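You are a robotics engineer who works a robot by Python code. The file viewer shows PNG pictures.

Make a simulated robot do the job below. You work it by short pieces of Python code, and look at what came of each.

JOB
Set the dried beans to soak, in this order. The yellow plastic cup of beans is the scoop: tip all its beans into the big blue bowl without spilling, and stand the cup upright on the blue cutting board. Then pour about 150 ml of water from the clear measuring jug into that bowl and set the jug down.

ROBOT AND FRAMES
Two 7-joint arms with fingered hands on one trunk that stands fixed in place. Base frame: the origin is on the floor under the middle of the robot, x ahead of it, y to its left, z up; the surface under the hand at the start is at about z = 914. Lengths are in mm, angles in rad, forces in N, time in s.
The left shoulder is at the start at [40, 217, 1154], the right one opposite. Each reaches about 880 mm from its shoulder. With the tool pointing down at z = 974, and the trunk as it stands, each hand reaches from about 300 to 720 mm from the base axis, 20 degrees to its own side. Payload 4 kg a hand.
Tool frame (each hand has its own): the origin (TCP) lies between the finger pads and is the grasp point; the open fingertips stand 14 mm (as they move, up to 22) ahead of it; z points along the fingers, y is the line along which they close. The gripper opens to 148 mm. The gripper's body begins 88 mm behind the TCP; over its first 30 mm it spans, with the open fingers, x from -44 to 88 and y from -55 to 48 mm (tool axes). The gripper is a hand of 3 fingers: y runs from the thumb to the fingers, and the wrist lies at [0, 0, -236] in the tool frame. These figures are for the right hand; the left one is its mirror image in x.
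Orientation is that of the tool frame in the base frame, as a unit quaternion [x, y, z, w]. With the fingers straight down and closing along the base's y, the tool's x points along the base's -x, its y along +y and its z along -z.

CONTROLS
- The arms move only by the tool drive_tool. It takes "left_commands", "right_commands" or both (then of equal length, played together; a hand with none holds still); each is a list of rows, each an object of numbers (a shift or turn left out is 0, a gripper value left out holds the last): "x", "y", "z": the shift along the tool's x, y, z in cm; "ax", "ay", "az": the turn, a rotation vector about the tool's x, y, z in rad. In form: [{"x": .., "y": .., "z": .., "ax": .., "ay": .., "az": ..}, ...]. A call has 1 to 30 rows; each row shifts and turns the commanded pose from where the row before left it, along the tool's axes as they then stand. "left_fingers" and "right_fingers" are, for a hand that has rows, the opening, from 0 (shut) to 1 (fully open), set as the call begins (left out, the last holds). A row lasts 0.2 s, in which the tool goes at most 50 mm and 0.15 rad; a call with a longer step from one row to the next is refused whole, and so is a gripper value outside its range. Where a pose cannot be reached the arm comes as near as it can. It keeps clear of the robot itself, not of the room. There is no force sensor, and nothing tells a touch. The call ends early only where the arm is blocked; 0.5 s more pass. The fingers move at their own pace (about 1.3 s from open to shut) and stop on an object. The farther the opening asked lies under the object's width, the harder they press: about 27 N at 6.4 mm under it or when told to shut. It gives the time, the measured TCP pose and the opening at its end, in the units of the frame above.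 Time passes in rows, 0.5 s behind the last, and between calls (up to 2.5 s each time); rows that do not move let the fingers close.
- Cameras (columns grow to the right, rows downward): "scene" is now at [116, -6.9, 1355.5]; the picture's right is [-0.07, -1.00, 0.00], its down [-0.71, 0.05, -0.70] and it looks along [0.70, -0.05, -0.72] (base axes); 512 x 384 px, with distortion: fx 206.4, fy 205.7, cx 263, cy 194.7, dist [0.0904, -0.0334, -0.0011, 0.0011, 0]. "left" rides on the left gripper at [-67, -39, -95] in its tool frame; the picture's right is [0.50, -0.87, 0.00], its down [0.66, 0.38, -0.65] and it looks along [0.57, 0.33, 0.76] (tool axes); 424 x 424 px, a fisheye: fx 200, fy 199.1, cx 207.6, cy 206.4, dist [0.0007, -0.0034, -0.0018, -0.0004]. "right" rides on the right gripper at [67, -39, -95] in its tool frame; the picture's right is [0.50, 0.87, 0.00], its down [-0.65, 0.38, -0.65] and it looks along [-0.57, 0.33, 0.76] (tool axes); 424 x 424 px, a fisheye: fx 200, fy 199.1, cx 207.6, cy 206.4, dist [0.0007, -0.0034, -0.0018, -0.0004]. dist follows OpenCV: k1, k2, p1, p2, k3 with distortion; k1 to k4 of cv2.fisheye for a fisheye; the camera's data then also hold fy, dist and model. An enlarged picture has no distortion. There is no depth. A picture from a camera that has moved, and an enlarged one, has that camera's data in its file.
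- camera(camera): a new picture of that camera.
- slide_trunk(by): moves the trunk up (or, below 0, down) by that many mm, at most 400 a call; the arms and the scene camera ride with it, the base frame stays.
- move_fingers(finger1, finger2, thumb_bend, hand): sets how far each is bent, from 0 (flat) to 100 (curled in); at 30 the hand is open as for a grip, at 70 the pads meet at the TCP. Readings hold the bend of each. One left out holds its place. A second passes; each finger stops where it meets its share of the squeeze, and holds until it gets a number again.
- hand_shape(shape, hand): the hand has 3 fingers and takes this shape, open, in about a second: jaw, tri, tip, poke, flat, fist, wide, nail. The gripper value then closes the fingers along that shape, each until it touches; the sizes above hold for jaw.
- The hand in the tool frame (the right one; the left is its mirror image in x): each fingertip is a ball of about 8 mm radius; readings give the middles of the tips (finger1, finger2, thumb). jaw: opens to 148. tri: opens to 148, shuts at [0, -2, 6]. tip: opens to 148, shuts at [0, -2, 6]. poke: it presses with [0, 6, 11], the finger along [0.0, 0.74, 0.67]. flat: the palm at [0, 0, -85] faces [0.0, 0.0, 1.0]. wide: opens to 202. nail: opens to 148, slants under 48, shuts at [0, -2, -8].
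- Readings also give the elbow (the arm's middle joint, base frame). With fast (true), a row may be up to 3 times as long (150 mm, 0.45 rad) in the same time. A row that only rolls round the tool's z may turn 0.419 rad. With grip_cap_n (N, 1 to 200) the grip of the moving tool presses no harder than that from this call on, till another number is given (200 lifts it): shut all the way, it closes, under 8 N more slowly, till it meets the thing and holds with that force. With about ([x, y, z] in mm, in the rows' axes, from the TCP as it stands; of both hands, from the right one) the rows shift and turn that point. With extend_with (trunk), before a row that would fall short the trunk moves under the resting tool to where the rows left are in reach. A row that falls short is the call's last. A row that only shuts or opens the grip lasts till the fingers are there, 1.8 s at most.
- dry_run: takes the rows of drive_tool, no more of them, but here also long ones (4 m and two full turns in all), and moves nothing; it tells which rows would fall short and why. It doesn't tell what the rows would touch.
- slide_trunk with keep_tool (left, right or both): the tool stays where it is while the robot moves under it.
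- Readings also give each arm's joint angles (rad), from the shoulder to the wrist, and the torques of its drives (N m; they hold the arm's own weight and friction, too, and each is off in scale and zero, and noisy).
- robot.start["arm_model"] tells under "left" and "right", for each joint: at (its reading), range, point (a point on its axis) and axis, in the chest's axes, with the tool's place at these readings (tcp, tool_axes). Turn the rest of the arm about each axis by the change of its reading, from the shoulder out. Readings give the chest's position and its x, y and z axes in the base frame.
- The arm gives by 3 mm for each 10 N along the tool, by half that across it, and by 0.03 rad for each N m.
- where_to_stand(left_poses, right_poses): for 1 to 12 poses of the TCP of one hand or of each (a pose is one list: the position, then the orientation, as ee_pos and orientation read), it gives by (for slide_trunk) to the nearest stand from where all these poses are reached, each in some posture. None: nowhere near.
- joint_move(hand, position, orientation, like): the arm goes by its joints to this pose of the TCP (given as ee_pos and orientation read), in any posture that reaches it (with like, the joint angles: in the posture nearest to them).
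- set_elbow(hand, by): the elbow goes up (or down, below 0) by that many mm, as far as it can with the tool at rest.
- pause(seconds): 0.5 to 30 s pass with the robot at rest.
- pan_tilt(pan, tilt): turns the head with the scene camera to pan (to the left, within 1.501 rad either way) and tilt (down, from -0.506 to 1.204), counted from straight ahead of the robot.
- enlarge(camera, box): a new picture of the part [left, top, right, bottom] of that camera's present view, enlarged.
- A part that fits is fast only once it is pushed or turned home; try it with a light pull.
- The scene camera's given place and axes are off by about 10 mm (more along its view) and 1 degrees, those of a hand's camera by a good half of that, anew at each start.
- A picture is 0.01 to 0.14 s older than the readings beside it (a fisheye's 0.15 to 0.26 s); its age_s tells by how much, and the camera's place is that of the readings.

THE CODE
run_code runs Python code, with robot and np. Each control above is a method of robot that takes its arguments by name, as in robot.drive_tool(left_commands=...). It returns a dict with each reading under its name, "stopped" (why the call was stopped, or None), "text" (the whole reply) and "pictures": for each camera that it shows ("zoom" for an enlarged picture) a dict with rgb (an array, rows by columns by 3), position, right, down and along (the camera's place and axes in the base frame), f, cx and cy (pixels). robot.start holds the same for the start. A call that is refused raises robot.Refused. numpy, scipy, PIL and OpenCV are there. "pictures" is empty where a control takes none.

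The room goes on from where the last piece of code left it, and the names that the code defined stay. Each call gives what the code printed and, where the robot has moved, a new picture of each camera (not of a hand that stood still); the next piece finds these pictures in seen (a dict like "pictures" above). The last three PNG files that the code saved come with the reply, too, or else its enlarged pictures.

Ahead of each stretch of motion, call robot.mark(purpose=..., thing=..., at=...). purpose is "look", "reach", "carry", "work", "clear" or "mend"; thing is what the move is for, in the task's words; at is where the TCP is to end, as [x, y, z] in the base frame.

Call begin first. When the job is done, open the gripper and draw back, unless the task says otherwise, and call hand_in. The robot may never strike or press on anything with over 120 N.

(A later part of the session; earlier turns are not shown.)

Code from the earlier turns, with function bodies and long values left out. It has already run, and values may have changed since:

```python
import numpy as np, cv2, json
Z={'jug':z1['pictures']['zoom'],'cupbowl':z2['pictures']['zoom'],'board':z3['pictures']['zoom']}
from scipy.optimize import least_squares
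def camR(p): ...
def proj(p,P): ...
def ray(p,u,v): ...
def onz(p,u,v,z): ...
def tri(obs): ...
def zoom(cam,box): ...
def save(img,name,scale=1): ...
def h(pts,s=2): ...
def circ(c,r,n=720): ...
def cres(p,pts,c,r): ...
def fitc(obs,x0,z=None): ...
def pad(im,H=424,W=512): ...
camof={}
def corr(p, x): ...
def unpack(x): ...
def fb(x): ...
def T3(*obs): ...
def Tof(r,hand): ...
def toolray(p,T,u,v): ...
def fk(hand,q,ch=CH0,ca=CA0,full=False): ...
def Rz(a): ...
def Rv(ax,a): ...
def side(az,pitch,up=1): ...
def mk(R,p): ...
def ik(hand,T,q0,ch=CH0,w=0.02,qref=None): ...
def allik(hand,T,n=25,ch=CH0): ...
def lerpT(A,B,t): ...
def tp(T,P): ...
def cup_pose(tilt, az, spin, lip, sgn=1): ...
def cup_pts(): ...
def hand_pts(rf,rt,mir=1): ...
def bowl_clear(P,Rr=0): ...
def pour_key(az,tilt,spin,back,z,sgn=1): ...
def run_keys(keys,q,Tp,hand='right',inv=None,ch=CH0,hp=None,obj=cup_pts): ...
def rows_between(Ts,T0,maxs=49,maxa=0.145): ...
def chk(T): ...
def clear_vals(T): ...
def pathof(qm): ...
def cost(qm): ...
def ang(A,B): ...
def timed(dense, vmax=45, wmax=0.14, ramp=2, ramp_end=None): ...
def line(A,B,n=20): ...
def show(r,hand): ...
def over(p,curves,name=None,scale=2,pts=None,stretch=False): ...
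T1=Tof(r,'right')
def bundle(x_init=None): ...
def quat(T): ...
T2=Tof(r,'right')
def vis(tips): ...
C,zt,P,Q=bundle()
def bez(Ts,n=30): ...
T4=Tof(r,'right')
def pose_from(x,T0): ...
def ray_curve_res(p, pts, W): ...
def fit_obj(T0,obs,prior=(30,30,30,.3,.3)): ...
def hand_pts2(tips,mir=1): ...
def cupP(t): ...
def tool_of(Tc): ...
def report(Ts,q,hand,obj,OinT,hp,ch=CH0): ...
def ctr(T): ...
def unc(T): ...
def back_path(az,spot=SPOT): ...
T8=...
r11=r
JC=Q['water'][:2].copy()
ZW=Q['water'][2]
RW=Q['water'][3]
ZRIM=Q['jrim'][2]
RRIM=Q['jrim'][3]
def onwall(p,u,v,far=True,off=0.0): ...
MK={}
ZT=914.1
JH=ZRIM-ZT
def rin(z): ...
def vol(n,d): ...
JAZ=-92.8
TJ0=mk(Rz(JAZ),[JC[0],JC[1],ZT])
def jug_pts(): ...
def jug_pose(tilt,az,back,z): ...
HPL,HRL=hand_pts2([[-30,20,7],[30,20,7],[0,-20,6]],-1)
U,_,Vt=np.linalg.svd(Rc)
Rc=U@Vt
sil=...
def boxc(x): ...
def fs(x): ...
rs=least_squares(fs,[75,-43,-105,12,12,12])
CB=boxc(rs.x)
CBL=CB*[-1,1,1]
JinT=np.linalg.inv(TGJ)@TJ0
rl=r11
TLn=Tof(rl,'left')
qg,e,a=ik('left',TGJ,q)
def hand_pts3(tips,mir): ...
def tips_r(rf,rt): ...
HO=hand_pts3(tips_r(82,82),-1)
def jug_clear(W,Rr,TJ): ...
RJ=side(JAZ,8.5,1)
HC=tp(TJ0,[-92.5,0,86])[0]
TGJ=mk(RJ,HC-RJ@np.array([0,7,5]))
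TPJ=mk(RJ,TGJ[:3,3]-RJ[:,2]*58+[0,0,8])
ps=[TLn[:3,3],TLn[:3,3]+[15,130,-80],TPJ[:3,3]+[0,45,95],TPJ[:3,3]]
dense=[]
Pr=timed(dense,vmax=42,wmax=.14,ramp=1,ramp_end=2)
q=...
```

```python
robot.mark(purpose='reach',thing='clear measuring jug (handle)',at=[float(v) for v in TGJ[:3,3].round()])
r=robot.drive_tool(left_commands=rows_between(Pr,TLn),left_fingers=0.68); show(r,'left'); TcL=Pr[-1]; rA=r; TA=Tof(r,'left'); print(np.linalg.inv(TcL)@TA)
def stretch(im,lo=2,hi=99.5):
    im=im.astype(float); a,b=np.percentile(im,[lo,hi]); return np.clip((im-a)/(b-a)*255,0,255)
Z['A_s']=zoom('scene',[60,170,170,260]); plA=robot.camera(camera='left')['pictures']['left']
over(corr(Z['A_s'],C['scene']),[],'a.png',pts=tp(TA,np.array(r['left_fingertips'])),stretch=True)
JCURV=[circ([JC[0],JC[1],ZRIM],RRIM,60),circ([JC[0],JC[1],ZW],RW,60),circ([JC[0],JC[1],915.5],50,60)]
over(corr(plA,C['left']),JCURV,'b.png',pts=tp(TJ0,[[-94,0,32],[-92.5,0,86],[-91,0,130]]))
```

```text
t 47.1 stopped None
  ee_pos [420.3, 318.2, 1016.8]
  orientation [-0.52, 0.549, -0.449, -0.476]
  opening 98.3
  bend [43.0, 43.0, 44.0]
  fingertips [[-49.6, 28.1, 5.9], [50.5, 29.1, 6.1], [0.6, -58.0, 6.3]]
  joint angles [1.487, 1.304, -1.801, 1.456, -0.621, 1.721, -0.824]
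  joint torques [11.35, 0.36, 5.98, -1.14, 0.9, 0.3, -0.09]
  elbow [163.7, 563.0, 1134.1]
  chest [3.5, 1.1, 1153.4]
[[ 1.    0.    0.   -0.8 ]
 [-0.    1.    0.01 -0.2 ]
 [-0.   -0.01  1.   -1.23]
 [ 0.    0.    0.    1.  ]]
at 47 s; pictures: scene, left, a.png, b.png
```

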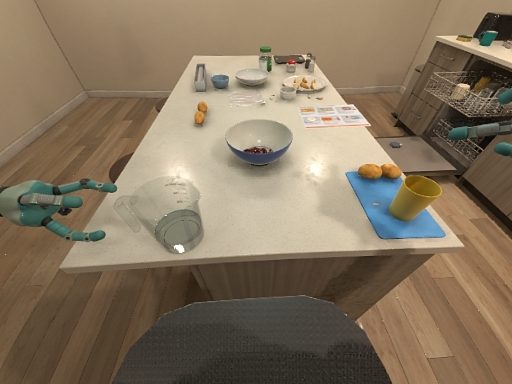

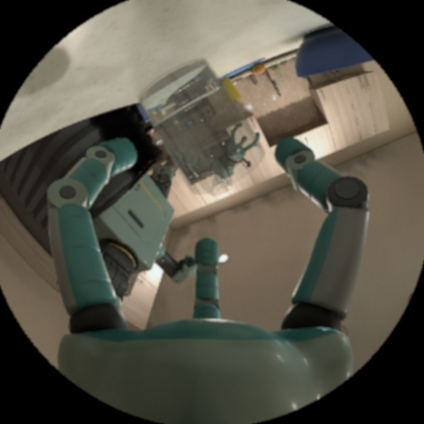

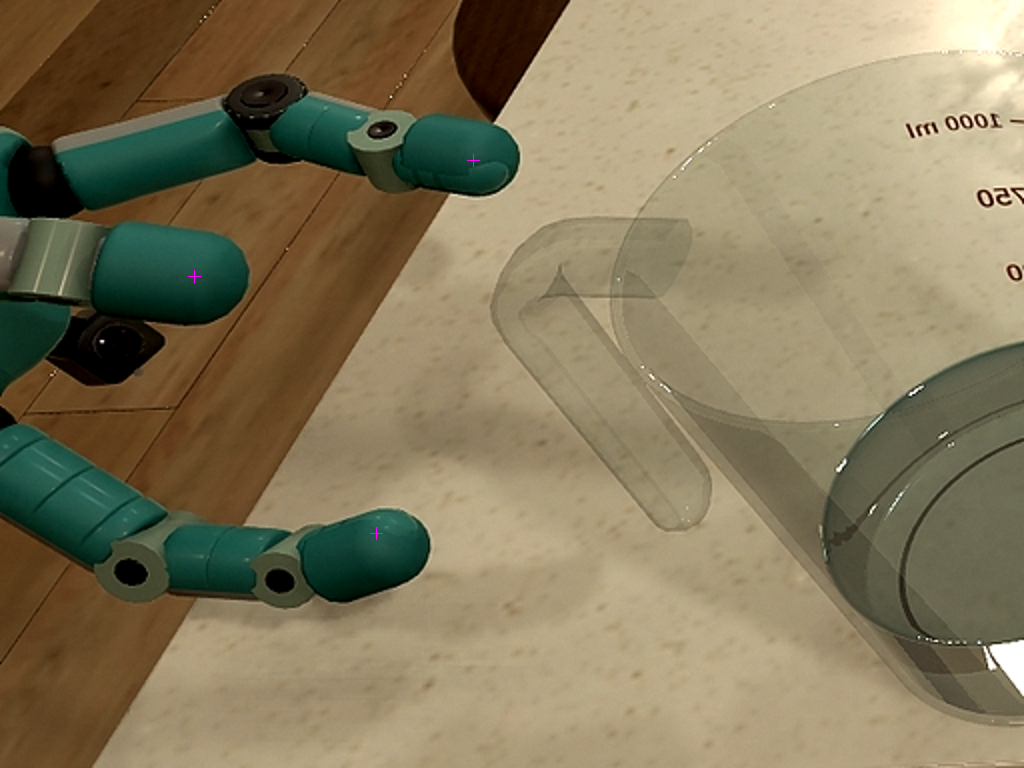

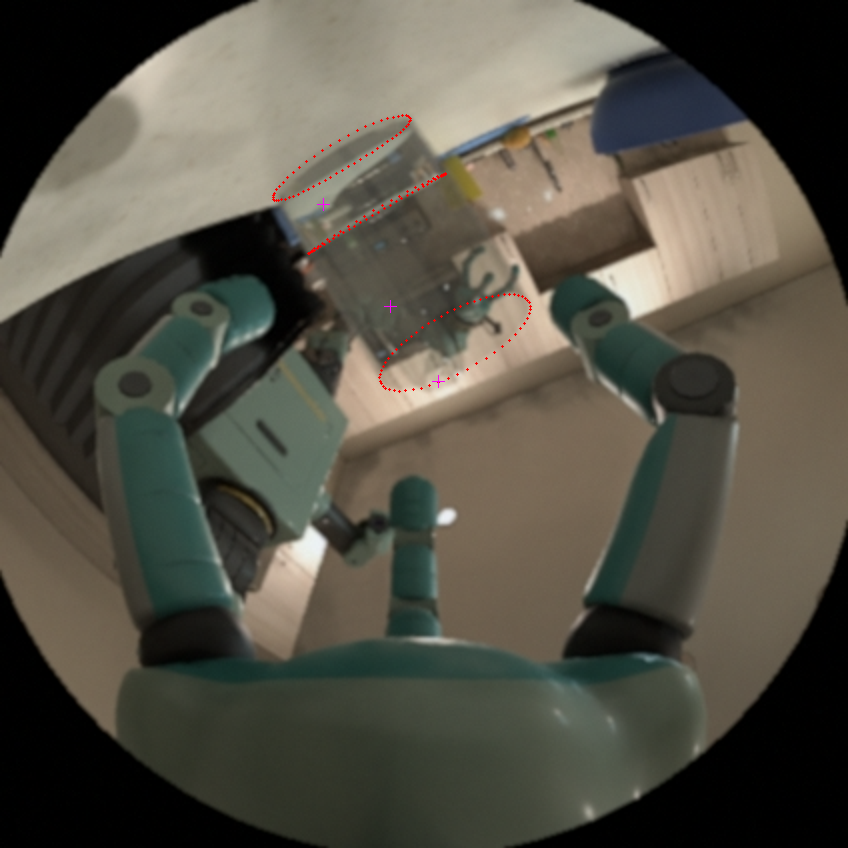

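```python
Z['A_l']=zoom('left',[125,50,275,205]); camof['A_l']='left'; camof['A_s']='scene'; camof['shandle']='scene'
def handle_curves(r0,r1,a,b,z0,z1,n=2.6):
    L=[]
    t=np.linspace(0,2*np.pi,24,endpoint=False); cx=np.sign(np.cos(t))*np.abs(np.cos(t))**(2/n); sy=np.sign(np.sin(t))*np.abs(np.sin(t))**(2/n)
    for f in (0,0.5,1):
        L.append(np.stack([-(r0+(r1-r0)*f)+b*cx,a*sy,np.full(24,z0+(z1-z0)*f)],1))
    return L
HCv=[tp(TJ0,c) for c in handle_curves(94.5,92.5,12,7,36,122)]
over(corr(Z['A_l'],C['left']),HCv+JCURV,'a.png',stretch=True)
over(corr(Z['shandle'],C['scene']),HCv,'b.png',stretch=True)
i1=over(corr(Z['ljug2'],C['left']),HCv,None,stretch=True)[480:780,130:430]; i2=over(corr(Z['rjug2'],C['right']),HCv,None,stretch=True)[450:750,440:740]; i3=over(corr(Z['p_jug'],C['right']),HCv,None,stretch=True)[130:530,450:700]
o=np.zeros((400,850,3)); o[:300,:300]=i1; o[:300,300:600]=i2; o[:,600:]=i3; save(o,'c.png',1.5)
```

```text
at 47 s; pictures: a.png, b.png, c.png
```

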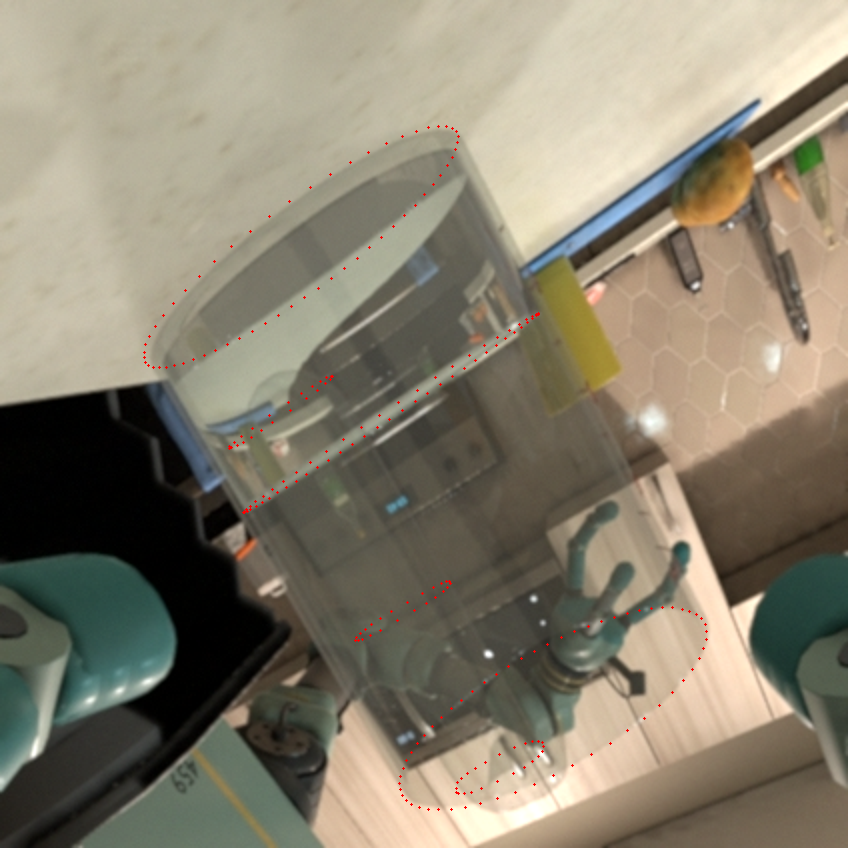

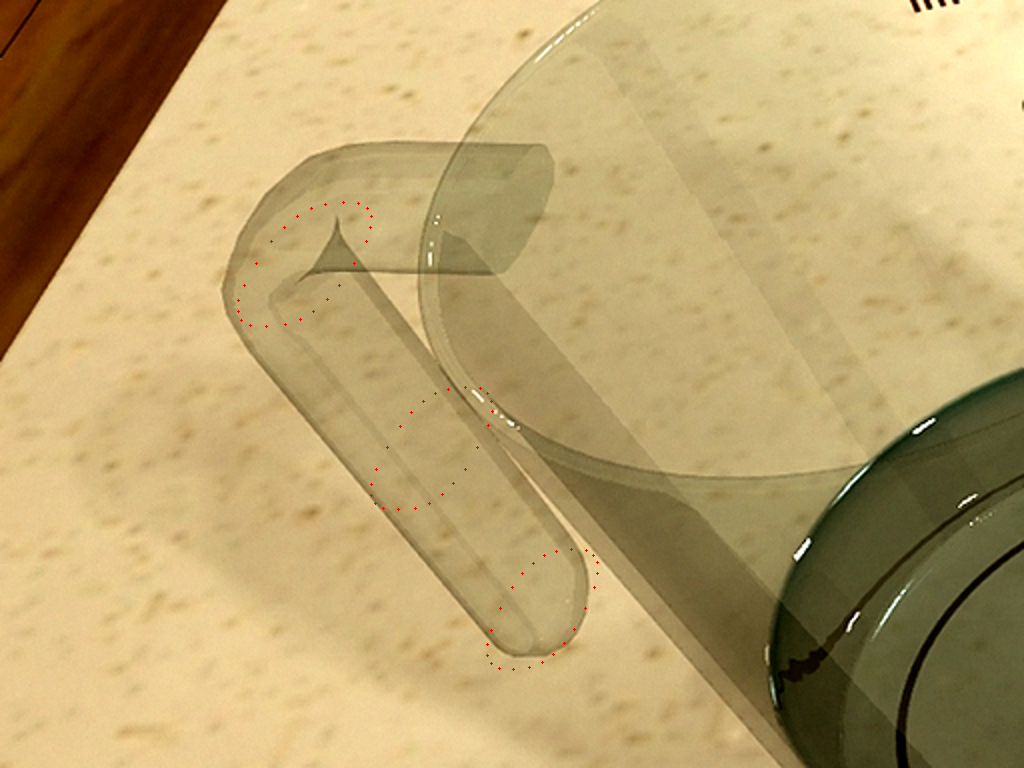

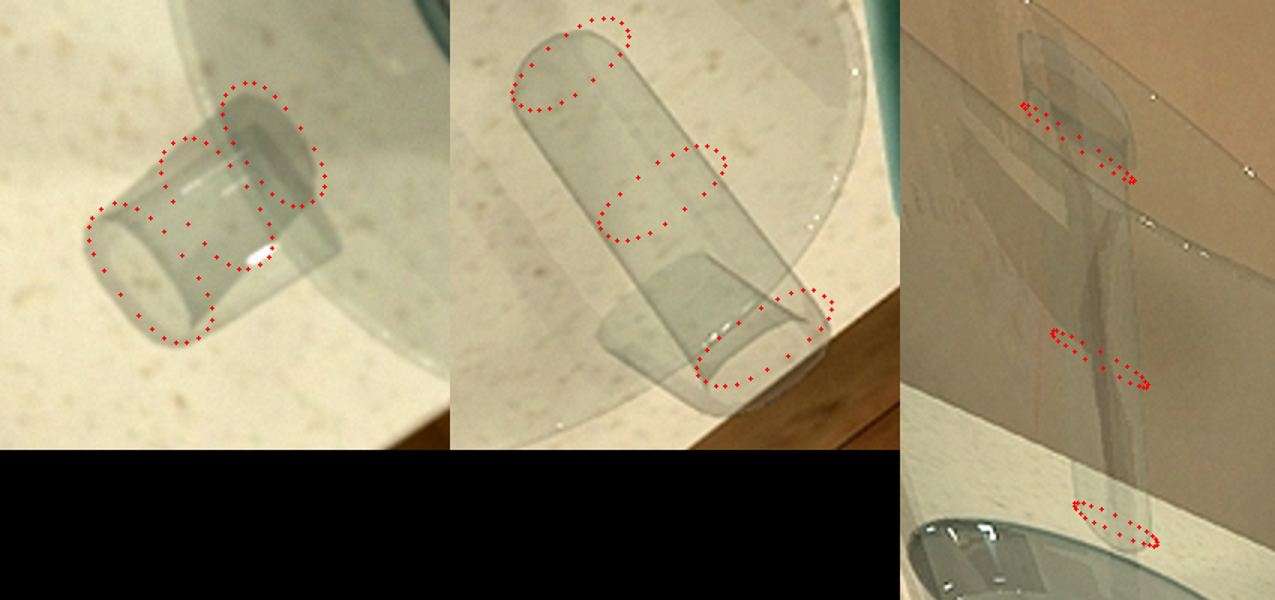

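```python
HC=tp(TJ0,[-93.8,0.8,87.5])[0]
RJ=side(JAZ,8.0,1)
TGJ=mk(RJ,HC-RJ@np.array([0,4,4])); print(TGJ[:3,3])
off=TA[:3,3]-TcL[:3,3]
mid=mk(RJ,TGJ[:3,3]+RJ@np.array([0,4,-28]))
Pg=timed(bez([TcL,mid,TGJ]),vmax=18,ramp=1,ramp_end=2)
HOn=hand_pts3(rA['left_fingertips'],-1)
for T in Pg:
    W=tp(T,HOn[0]); print(T[:3,3].round(1),'jug %.0f handle %.0f'%jug_clear(W,HOn[1],TJ0),'low %.0f'%(W[:,2]-HOn[1]).min())
r=robot.drive_tool(left_commands=rows_between(Pg,TcL)); show(r,'left'); TcL=Pg[-1]; rB=r; TB=Tof(r,'left'); print(np.linalg.inv(TcL)@TB)
Z['B_s']=zoom('scene',[85,178,170,250]); plB=robot.camera(camera='left')['pictures']['left']
HCv=[tp(TJ0,c) for c in handle_curves(94,93.5,11,6,42,126)]
over(corr(Z['B_s'],C['scene']),HCv,'a.png',pts=tp(TB,np.array(r['left_fingertips'])),stretch=True)
over(corr(plB,C['left']),HCv,'b.png')
print(tp(np.linalg.inv(TJ0)@TB,np.array(r['left_fingertips'])))
```

```text
[ 415.06  260.   1002.16]
[ 418.2  309.1 1014.5] jug 65 handle 24 low 939
[ 415.5  293.2 1009.3] jug 50 handle 10 low 933
[ 414.4  276.7 1005.1] jug 34 handle 3 low 928
[ 414.6  265.6 1003. ] jug 24 handle 1 low 926
[ 415.1  260.  1002.2] jug 18 handle 0 low 925
t 48.4 stopped None
  ee_pos [415.1, 258.3, 1003.3]
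  orientation [-0.52, 0.545, -0.452, -0.477]
  opening 98.3
  bend [43.0, 43.0, 44.0]
  fingertips [[-49.6, 28.1, 5.9], [50.5, 29.1, 6.1], [0.6, -58.0, 6.3]]
  joint angles [1.499, 1.281, -1.859, 1.641, -0.487, 1.452, -0.745]
  joint torques [10.6, -0.09, 5.93, -0.79, 0.97, 0.2, -0.09]
  elbow [171.6, 560.8, 1134.0]
  chest [2.3, 0.7, 1152.0]
[[ 1.    0.    0.    1.37]
 [-0.    1.    0.   -0.13]
 [-0.   -0.    1.    1.52]
 [ 0.    0.    0.    1.  ]]
[[-96.98 -23.34  39.35]
 [-83.2  -24.02 138.5 ]
 [-89.68  62.92  88.74]]
at 48 s; pictures: scene, left, a.png, b.png
```

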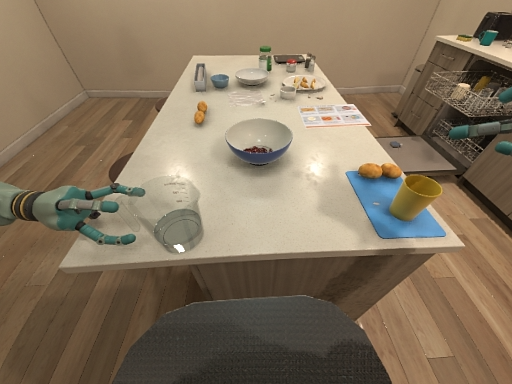

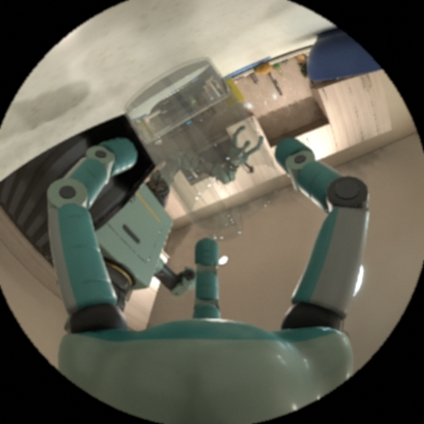

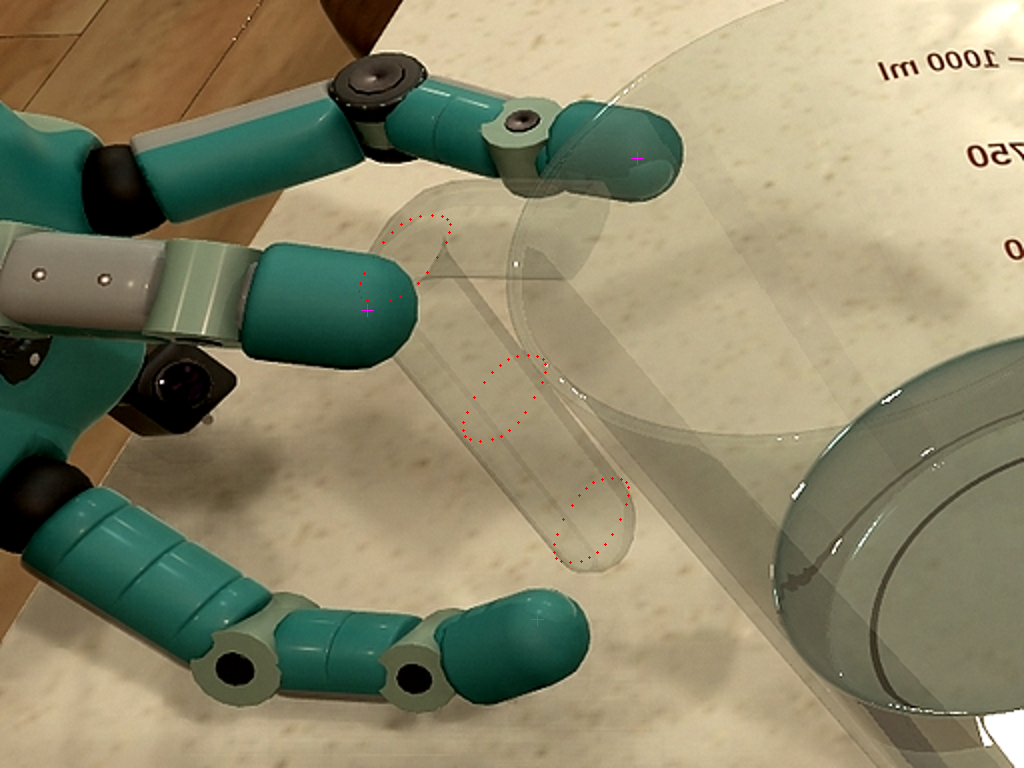

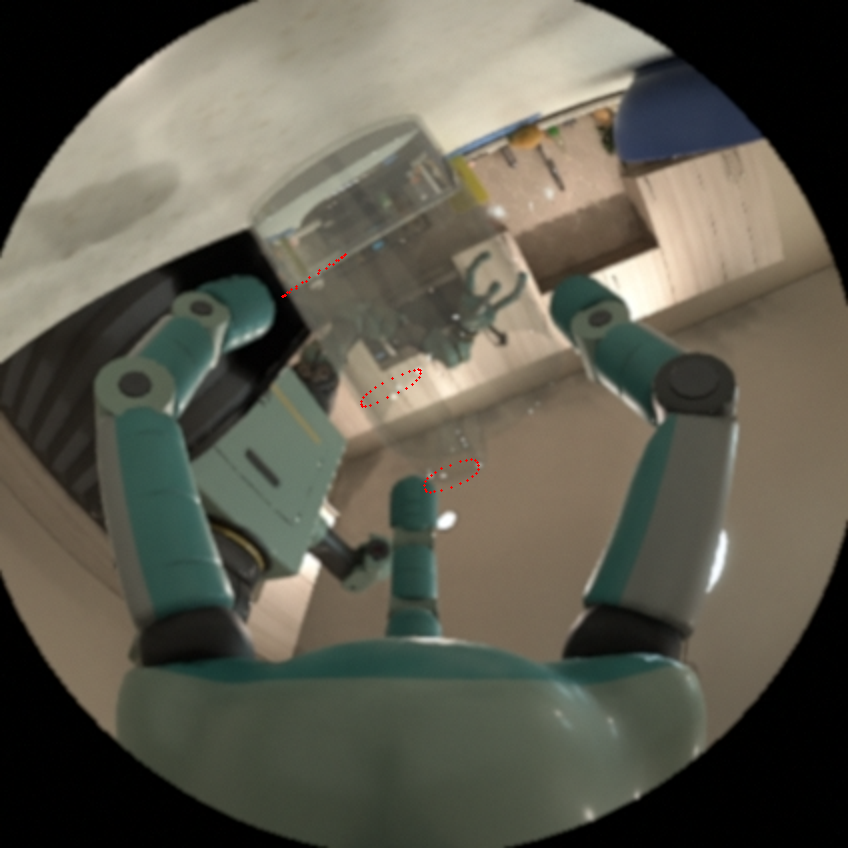

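```python
r=robot.move_fingers(finger1=55,finger2=55,thumb_bend=75,hand='left'); show(r,'left'); rC=r; TCc=Tof(r,'left')
Z['C_s']=zoom('scene',[85,178,170,250]); Z['C_j']=zoom('scene',[108,170,212,260]); plC=robot.camera(camera='left')['pictures']['left']
over(corr(Z['C_s'],C['scene']),HCv,'a.png',pts=tp(TCc,np.array(r['left_fingertips'])),stretch=True)
over(corr(Z['C_j'],C['scene']),JCURV,'b.png',stretch=True)
over(corr(plC,C['left']),HCv,'c.png')
print(tp(np.linalg.inv(TJ0)@TCc,np.array(r['left_fingertips'])))
```

```text
t 49.7 stopped None
  ee_pos [415.0, 258.3, 1003.2]
  orientation [-0.52, 0.545, -0.451, -0.479]
  opening 24.5
  bend [55.0, 54.0, 72.0]
  fingertips [[-26.8, 23.1, 5.2], [29.9, 20.3, 6.3], [-0.2, -4.1, 3.2]]
  joint angles [1.499, 1.281, -1.859, 1.641, -0.487, 1.454, -0.742]
  joint torques [11.16, -0.74, 5.84, -1.3, 0.77, 0.08, -0.23]
  elbow [171.6, 560.8, 1134.0]
  chest [2.3, 0.8, 1152.0]
[[-94.6  -18.46  62.  ]
 [-85.87 -15.32 118.01]
 [-92.9    8.91  88.44]]
at 50 s; pictures: scene, left, a.png, b.png, c.png
```

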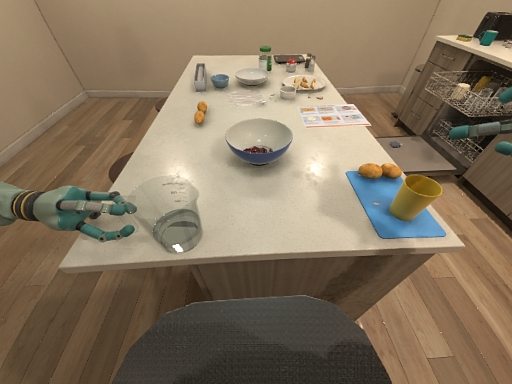

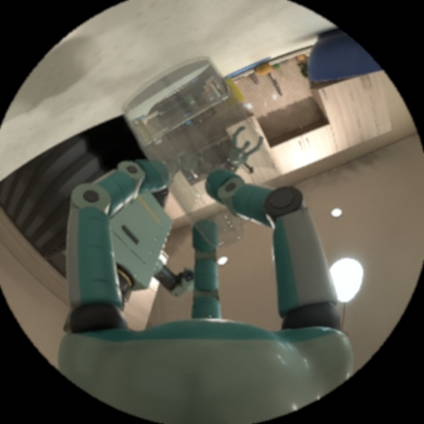

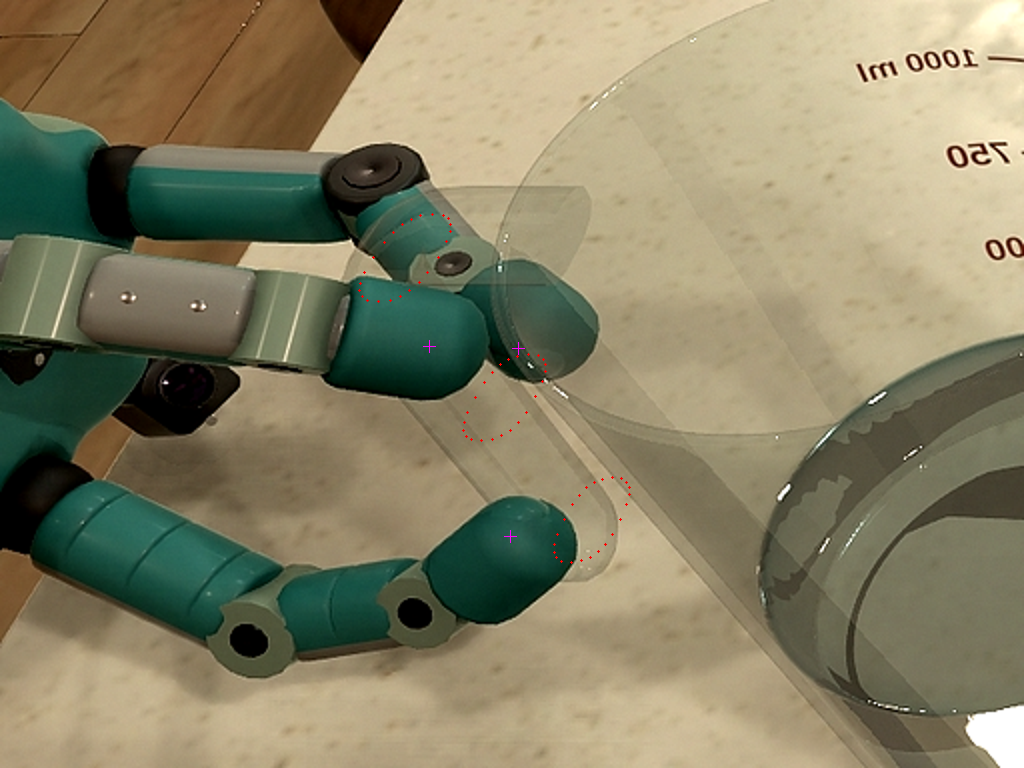

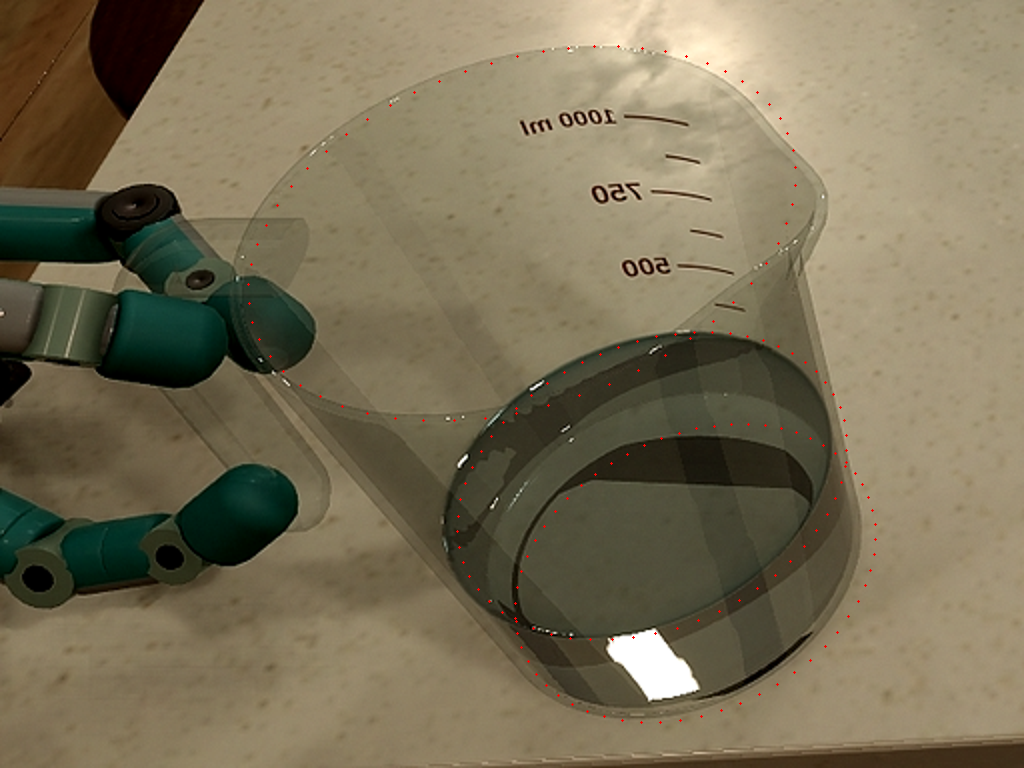

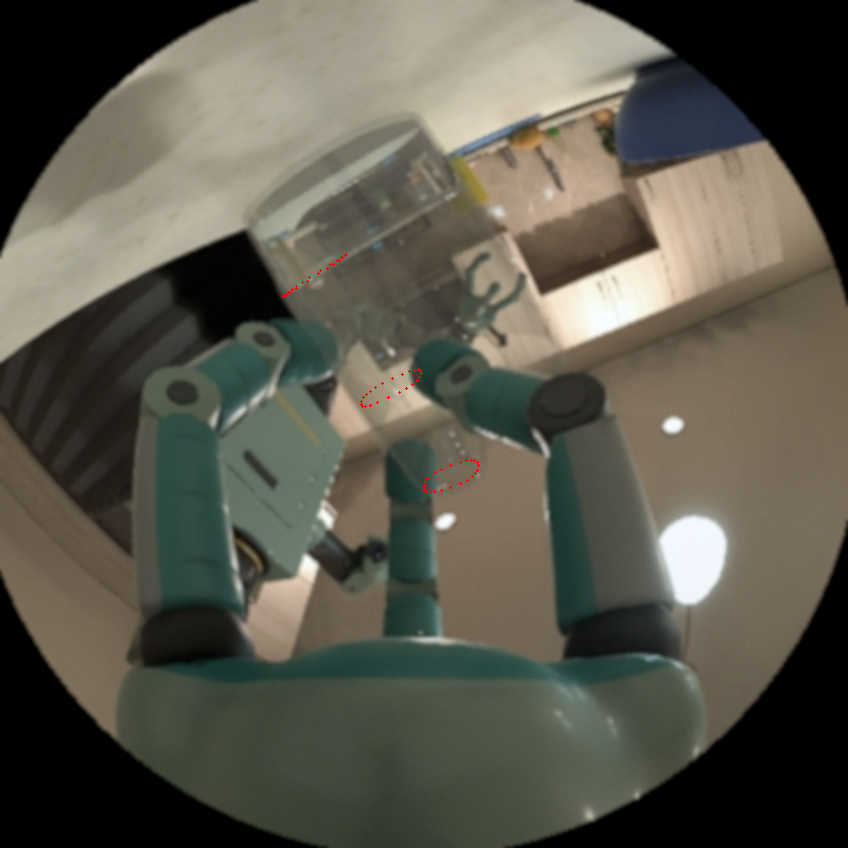

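```python
robot.mark(purpose='carry',thing='clear measuring jug to the bowl',at=[570,90,1160])
Pl=[mk(TcL[:3,:3],TcL[:3,3]+[0,0,dz]) for dz in (3,8,15,22,28,31)]
r=robot.drive_tool(left_commands=rows_between(Pl,TcL)); show(r,'left'); TcL=Pl[-1]; rD=r; TD=Tof(r,'left'); print(np.linalg.inv(TcL)@TD)
JinT=np.linalg.inv(TB)@TJ0
JR=circ([0,0,JH],RRIM); JB=circ([0,0,1.4],50.1)
Z['D_j']=zoom('scene',[95,165,210,262]); plD=robot.camera(camera='left')['pictures']['left']
over(corr(Z['D_j'],C['scene']),[tp(TD@JinT,JR[::12]),tp(TD@JinT,JB[::12])],'a.png',stretch=True)
over(corr(plD,C['left']),[tp(TD@JinT,JR[::12]),tp(TD@JinT,JB[::12])],'b.png')
```

```text
t 51.5 stopped None
  ee_pos [414.5, 260.7, 1033.7]
  orientation [-0.52, 0.545, -0.452, -0.477]
  opening 20.3
  bend [56.0, 55.0, 77.0]
  fingertips [[-29.4, 18.3, 6.0], [30.7, 17.8, 5.4], [-0.3, 6.6, -8.8]]
  joint angles [1.552, 1.306, -1.826, 1.667, -0.504, 1.461, -0.661]
  joint torques [10.31, -1.25, 5.95, -1.46, 1.11, 0.24, -0.16]
  elbow [162.7, 560.6, 1142.1]
  chest [2.3, 0.7, 1152.0]
[[ 1.    0.    0.    0.45]
 [-0.    1.    0.    0.59]
 [-0.   -0.    1.   -0.74]
 [ 0.    0.    0.    1.  ]]
at 51 s; pictures: scene, left, a.png, b.png
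```

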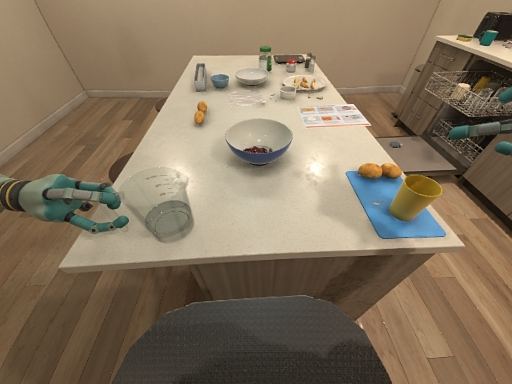

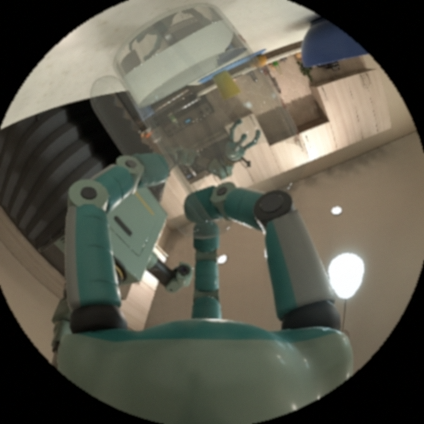

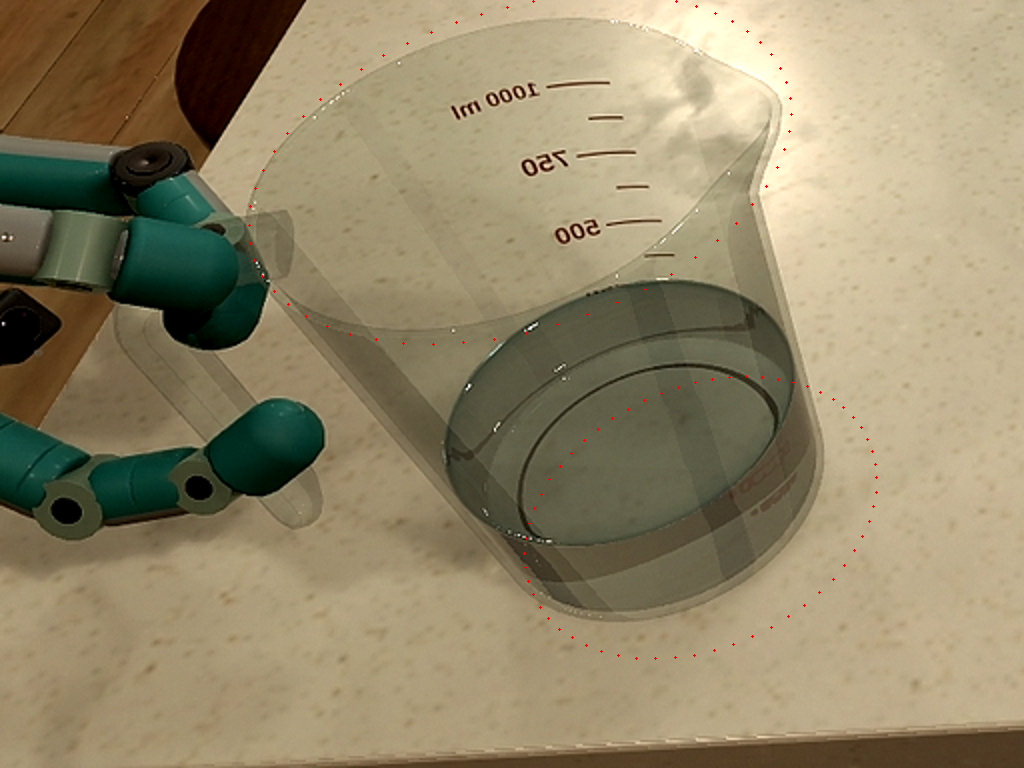

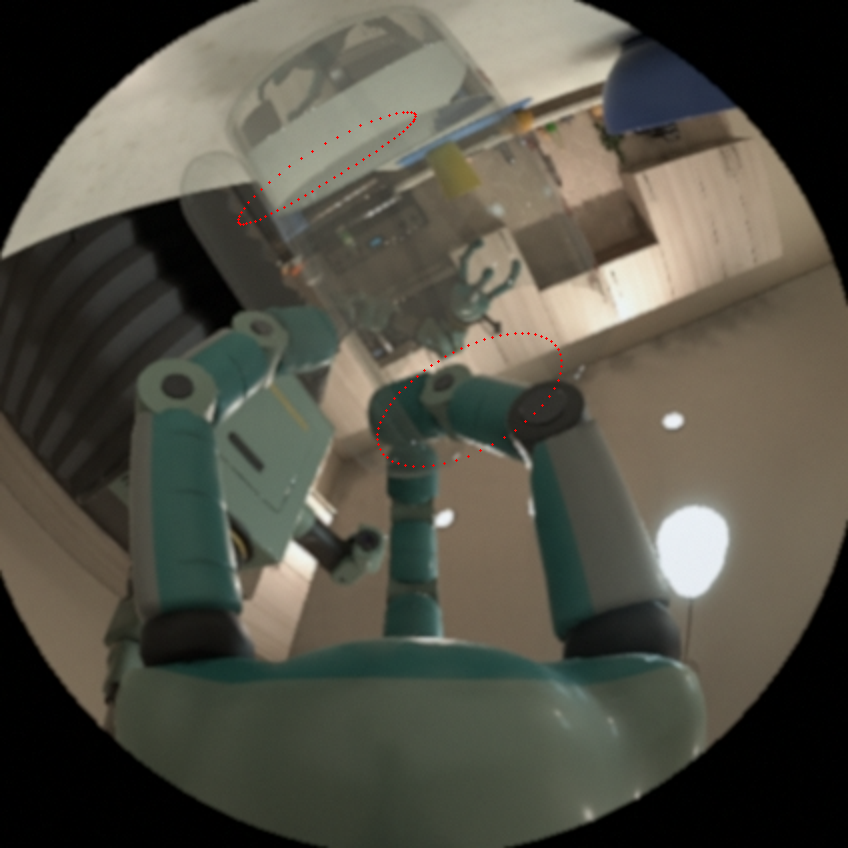

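```python
dj=corr(Z['D_j'],C['scene'])
rim=h([(249,205),(300,125),(400,62),(520,22),(610,20),(290,305),(400,331),(480,320)])
wat=h([(444,445),(475,378),(540,320),(660,280),(750,298),(795,365),(765,445),(680,515),(560,546),(480,520)])
base=h([(545,600),(610,620),(700,604),(780,555),(823,470)])
print(fitc([(dj,rim)],[410,175,1060,59.3],z=ZRIM),fitc([(dj,wat)],[410,175,958,50.5],z=ZW),fitc([(dj,base)],[410,175,915.5,50],z=915.5))
# marks in jug frame (from the first picture)
MKJ={k:tp(np.linalg.inv(TJ0),v[0])[0] for k,v in MK.items()}
mk_obs={'1000a':(547,87),'1000b':(610,83),'875':(605,118),'750a':(577,156),'750b':(636,153),'625':(632,186),'500a':(607,224),'500b':(662,221),'375':(659,255)}
def fit_jug(T0,curves,marks,prior=(40,40,40,.5,.5,.5)):
    def f(x):
        T=pose_from(x,T0); out=[]
        for p,pts,cur in curves: out+=ray_curve_res(p,pts,tp(T,cur))
        for p,ob in marks:
            for k,uv in ob.items():
                d=ray(p,*h(uv)); w=tp(T,MKJ[k])[0]-p['position']; out+=list(w-d*(w@d))
        return np.r_[out,x/np.array(prior)]
    r=least_squares(f,np.zeros(6),x_scale=[1,1,1,.01,.01,.01]); return pose_from(r.x,T0),float(np.sqrt(np.mean(r.fun**2)))
def jdesc(T):
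    a=T[:3,2]; xh=T[:3,0]
    return 'pos %s az %.1f tilt %.2f (fwd %.2f side %.2f)'%(T[:3,3].round(1),np.degrees(np.arctan2(-T[0,1],T[1,1])),np.degrees(np.arccos(a[2])),np.degrees(np.arctan2(-T[2,0],T[2,2])),np.degrees(np.arcsin(T[2,1])))
TJD,e=fit_jug(TJ0,[(dj,rim,JR),(dj,base,JB)],[(dj,mk_obs)]); print(jdesc(TJD),e)
print('handle in tool',tp(np.linalg.inv(TD)@TJD,[[-94,0,35],[-94,0,88],[-94,0,135]]))
print('tips in jug',tp(np.linalg.inv(TJD)@TD,np.array(rD['left_fingertips'])))
Z['D_s']=zoom('scene',[55,175,145,245]); Z['D_l']=zoom('left',[70,60,300,290])
HCv=[tp(TJD,c) for c in handle_curves(94,93.5,11,6,42,126)]
over(corr(Z['D_s'],C['scene']),HCv,'a.png',pts=tp(TD,np.array(rD['left_fingertips'])),stretch=True)
over(corr(Z['D_l'],C['left']),HCv,'b.png',pts=tp(TD,np.array(rD['left_fingertips'])))
```

```text
(array([ 435.4,  192.8, 1060.6,   58.4]), 0.51) (array([435.6, 192.1, 958.1,  50.4]), 0.51) (array([435.2, 191.1, 915.5,  48.7]), 0.23)
pos [438.3 193.  911.1] az -75.9 tilt 0.91 (fwd -0.75 side -0.51) 0.30666805414227283
handle in tool [[-91.27  -0.18 -11.68]
 [-38.88  -0.25 -19.66]
 [  7.59  -0.31 -26.75]]
tips in jug [[-73.77 -25.56  93.48]
 [-65.56 -27.62 152.98]
 [-80.18 -11.42 124.49]]
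at 51 s; pictures: a.png, b.png
```

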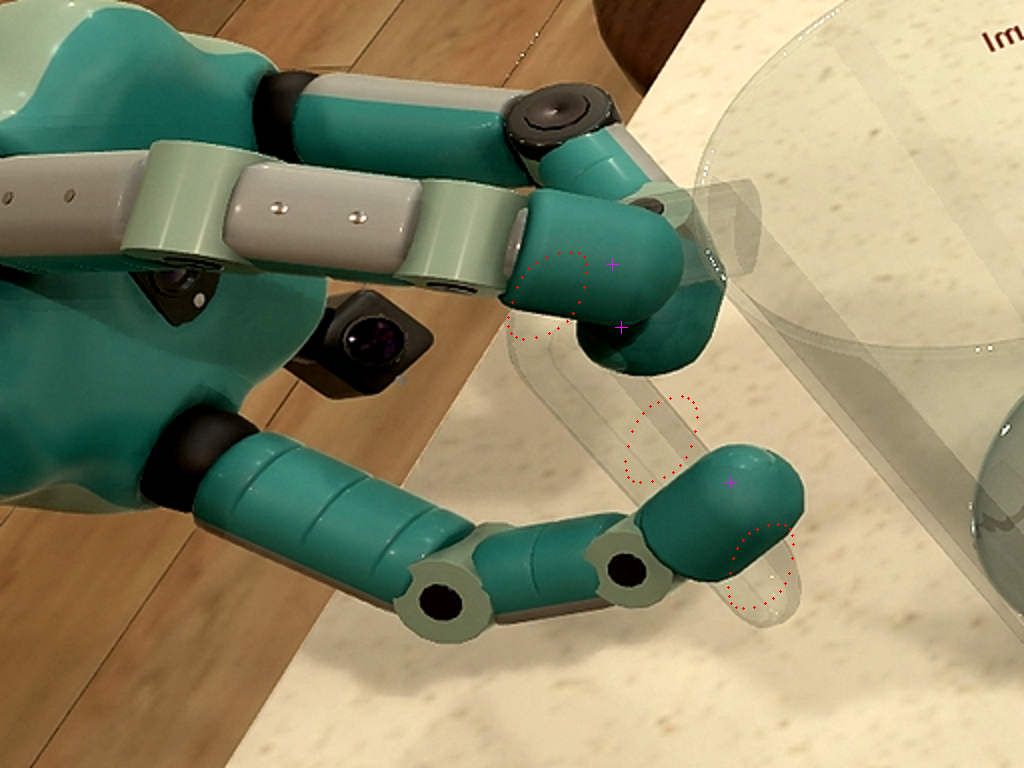

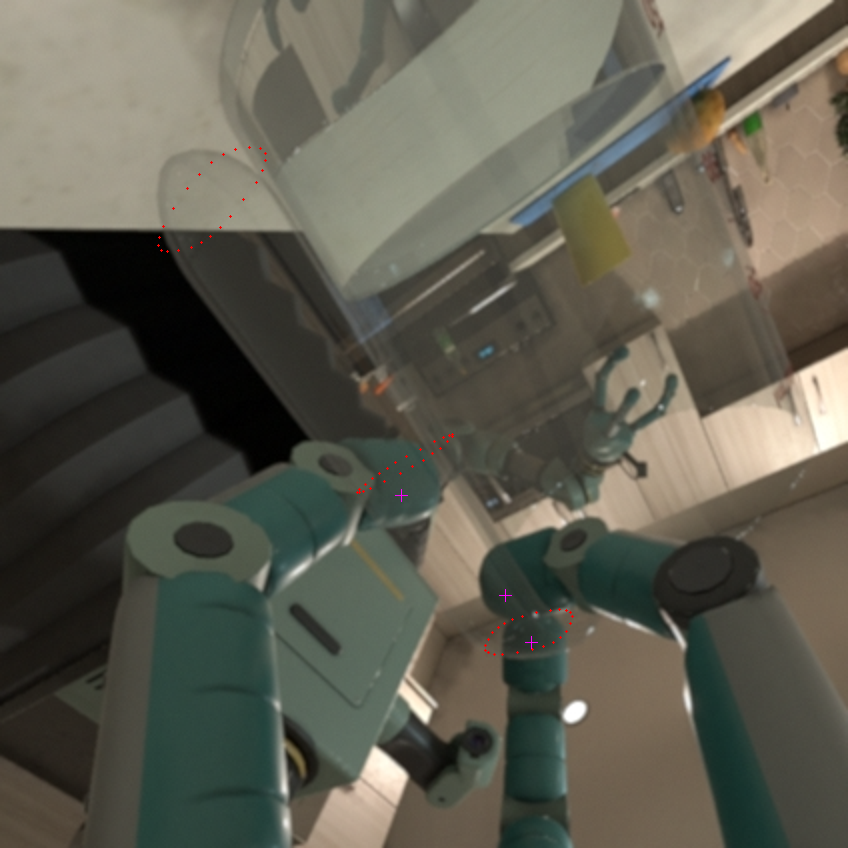

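```python
def fit_flat(curves,marks,x0):
    def f(x):
        T=mk(Rz(x[2]),[x[0],x[1],ZT]); out=[]
        for p,pts,cur in curves: out+=ray_curve_res(p,pts,tp(T,cur))
        for p,ob in marks:
            for k,uv in ob.items():
                d=ray(p,*h(uv)); w=tp(T,MKJ[k])[0]-p['position']; out+=list(w-d*(w@d))
        return np.array(out)
    r=least_squares(f,x0); return mk(Rz(r.x[2]),[r.x[0],r.x[1],ZT]),float(np.sqrt(np.mean(r.fun**2)))
TJ1,e=fit_flat([(dj,rim,JR),(dj,base,JB)],[(dj,mk_obs)],[435,192,-76]); print(jdesc(TJ1),e)
def top_grasp(TJ,thumb_rel,depth=18):
    a=np.radians(thumb_rel); y=-np.array([np.cos(a),np.sin(a),0]); z=np.array([0,0,-1.]); 
    return TJ@mk(np.stack([np.cross(y,z),y,z],1),[0,0,JH-depth+6])
HT=hand_pts3(tips_r(64,64),-1)
qD=np.array(rD['left_joint angles'])
for trel in (83,157):
    TT=top_grasp(TJ1,trel); JinT=np.linalg.inv(TT)@TJ1
    print('thumb rel',trel,'tips in jug',tp(np.linalg.inv(JinT),np.array(tips_r(64,64))).round(),'cam',tp(np.linalg.inv(JinT),[-67,-39,-95]).round())
    q=qD
    for t in np.linspace(0,1,7)[1:]: q,e,a=ik('left',lerpT(TD,TT,t),q)
    print('G',q,e,fk('left',q,full=True)[1][3])
    az0=np.degrees(np.arctan2(TJ1[1,0],TJ1[0,0]))
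    Ks=[TJ1,mk(Rz(az0-20),TJ1[:3,3]+[10,-10,90]),jug_pose(5,-140,-290,1170),jug_pose(20,-185,-150,1160),jug_pose(45,-200,-20,1110),jug_pose(56,-200,10,1072),jug_pose(66,-200,15,1050),jug_pose(74,-200,15,1036)]
    Ks[2]=mk(Rz(-140)@Rv([0,1,0],5),[520,100,1030])
    Ts=[]
    for A,B in zip(Ks[:-1],Ks[1:]): Ts+=[T@np.linalg.inv(JinT) for T in line(A,B,3)[1:]]
    report(Ts,q,'left',jug_pts(),JinT,HT)
```

```text
pos [435.7 191.9 914.1] az -75.3 tilt 0.00 (fwd 0.00 side 0.00) 0.4844558693636534
thumb rel 83 tips in jug [[-59. -25. 127.]
 [ 51. -39. 127.]
 [  8.  64. 128.]] cam [[-62.  47. 229.]]
G [ 2.25  0.67 -2.09  1.96 -1.58  1.6   0.75] 0.0018837633552715232 [ 286.16  422.57 1333.22]
[ 441.  187. 1093.] tilt 0 [ 2.32  0.64 -2.07  1.87 -1.53  1.7   0.48] el [ 278.  412. 1355.] err 0 obj 200 hand 209 low 959
[ 446.  182. 1138.] tilt 0 [ 2.39  0.6  -2.05  1.76 -1.49  1.81  0.19] el [ 270.  399. 1376.] err 0 obj 196 hand 218 low 1004
[ 479.  136. 1151.] tilt 3 [ 2.35  0.43 -2.03  1.59 -1.5   1.83 -0.21] el [ 296.  344. 1386.] err 0 obj 142 hand 179 low 1015
[ 511.   93. 1163.] tilt 5 [ 2.32  0.28 -2.02  1.4  -1.51  1.86 -0.64] el [ 313.  291. 1389.] err 0 obj 92 hand 163 low 1026
[ 577.   27. 1169.] tilt 13 [ 2.25  0.08 -2.01  1.12 -1.56  1.79 -1.04] el [ 335.  219. 1374.] err 0 obj 33 hand 149 low 1028
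[ 646.  -31. 1173.] tilt 20 [ 2.14 -0.12 -2.01  0.71 -1.58  1.72 -1.55] el [ 352.  146. 1337.] err 0 obj 38 hand 134 low 1030
[ 701.  -42. 1165.] tilt 33 [ 2.07 -0.07 -1.94  0.77 -1.64  1.4  -1.48] el [ 365.  163. 1318.] err 0 obj 56 hand 121 low 1025
[ 761.  -51. 1151.] tilt 45 [ 1.96 -0.05 -1.89  0.73 -1.7   1.09 -1.5 ] el [ 382.  171. 1282.] err 0 obj 20 hand 116 low 1021
[ 771.  -55. 1138.] tilt 50 [ 1.93  0.   -1.91  0.86 -1.82  0.93 -1.29] el [ 387.  188. 1274.] err 0 obj 13 hand 100 low 1014
[ 781.  -59. 1123.] tilt 56 [ 1.9   0.03 -1.92  0.94 -1.97  0.81 -1.08] el [ 392.  197. 1261.] err 0 obj 18 hand 81 low 1007
[ 779.  -58. 1116.] tilt 61 [ 1.88  0.08 -1.92  1.07 -2.22  0.76 -0.82] el [ 395.  216. 1254.] err 0 obj 20 hand 74 low 1008
[ 777.  -57. 1109.] tilt 66 [ 1.83  0.12 -1.89  1.17 -2.5   0.77 -0.62] el [ 398.  231. 1239.] err 0 obj 20 hand 66 low 1009
[ 773.  -55. 1105.] tilt 70 [ 1.79  0.15 -1.86  1.25 -2.72  0.8  -0.49] el [ 401.  243. 1224.] err 0 obj 21 hand 63 low 1012
[ 769.  -54. 1100.] tilt 74 [ 1.88  0.12 -2.09  1.3  -2.86  0.74 -0.12] el [ 395.  235. 1251.] err 1 obj 21 hand 60 low 1015
thumb rel 157 tips in jug [[  8. -64. 127.]
 [ 51.  39. 127.]
 [-59.  25. 128.]] cam [[-62. -46. 229.]]
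G [ 2.24  0.68 -2.07  1.96 -1.59  1.62  2.04] 0.004031918958789594 [ 287.56  424.22 1329.36]
[ 441.  187. 1093.] tilt 0 [ 2.31  0.64 -2.05  1.87 -1.54  1.72  1.77] el [ 279.  414. 1351.] err 0 obj 200 hand 196 low 959
[ 446.  182. 1138.] tilt 0 [ 2.37  0.6  -2.04  1.76 -1.51  1.83  1.49] el [ 271.  400. 1373.] err 0 obj 196 hand 214 low 1004
[ 479.  136. 1151.] tilt 3 [ 2.34  0.44 -2.02  1.59 -1.52  1.85  1.08] el [ 297.  345. 1383.] err 0 obj 142 hand 193 low 1015
[ 511.   93. 1163.] tilt 5 [ 2.31  0.28 -2.01  1.4  -1.53  1.87  0.65] el [ 314.  292. 1387.] err 0 obj 92 hand 178 low 1026
[ 577.   27. 1169.] tilt 13 [ 2.25  0.08 -2.    1.12 -1.57  1.79  0.25] el [ 336.  220. 1373.] err 0 obj 33 hand 154 low 1028
[ 646.  -31. 1173.] tilt 20 [ 2.14 -0.12 -2.    0.72 -1.59  1.72 -0.26] el [ 352.  147. 1336.] err 0 obj 38 hand 134 low 1030
[ 701.  -42. 1165.] tilt 33 [ 2.07 -0.07 -1.93  0.77 -1.66  1.41 -0.19] el [ 366.  163. 1317.] err 0 obj 56 hand 119 low 1025
[ 761.  -51. 1151.] tilt 45 [ 1.95 -0.04 -1.88  0.73 -1.71  1.09 -0.21] el [ 383.  171. 1281.] err 0 obj 20 hand 116 low 1021
[ 771.  -55. 1138.] tilt 50 [ 1.93  0.   -1.89  0.86 -1.83  0.94 -0.  ] el [ 388.  188. 1273.] err 0 obj 13 hand 100 low 1014
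[ 781.  -59. 1123.] tilt 56 [ 1.89  0.03 -1.91  0.94 -1.99  0.82  0.21] el [ 392.  198. 1260.] err 0 obj 18 hand 81 low 1007
[ 779.  -58. 1116.] tilt 61 [ 1.87  0.08 -1.91  1.07 -2.23  0.77  0.46] el [ 395.  216. 1252.] err 0 obj 20 hand 74 low 1008
[ 777.  -57. 1109.] tilt 66 [ 1.82  0.12 -1.88  1.17 -2.51  0.77  0.66] el [ 399.  231. 1237.] err 0 obj 20 hand 66 low 1009
[ 773.  -55. 1105.] tilt 70 [ 1.78  0.15 -1.85  1.25 -2.72  0.81  0.79] el [ 401.  244. 1222.] err 0 obj 21 hand 63 low 1012
[ 769.  -54. 1100.] tilt 74 [ 1.88  0.12 -2.09  1.3  -2.86  0.74  1.17] el [ 395.  235. 1251.] err 1 obj 21 hand 60 low 1015
at 51 s; pictures: none, as the robot has not moved
```

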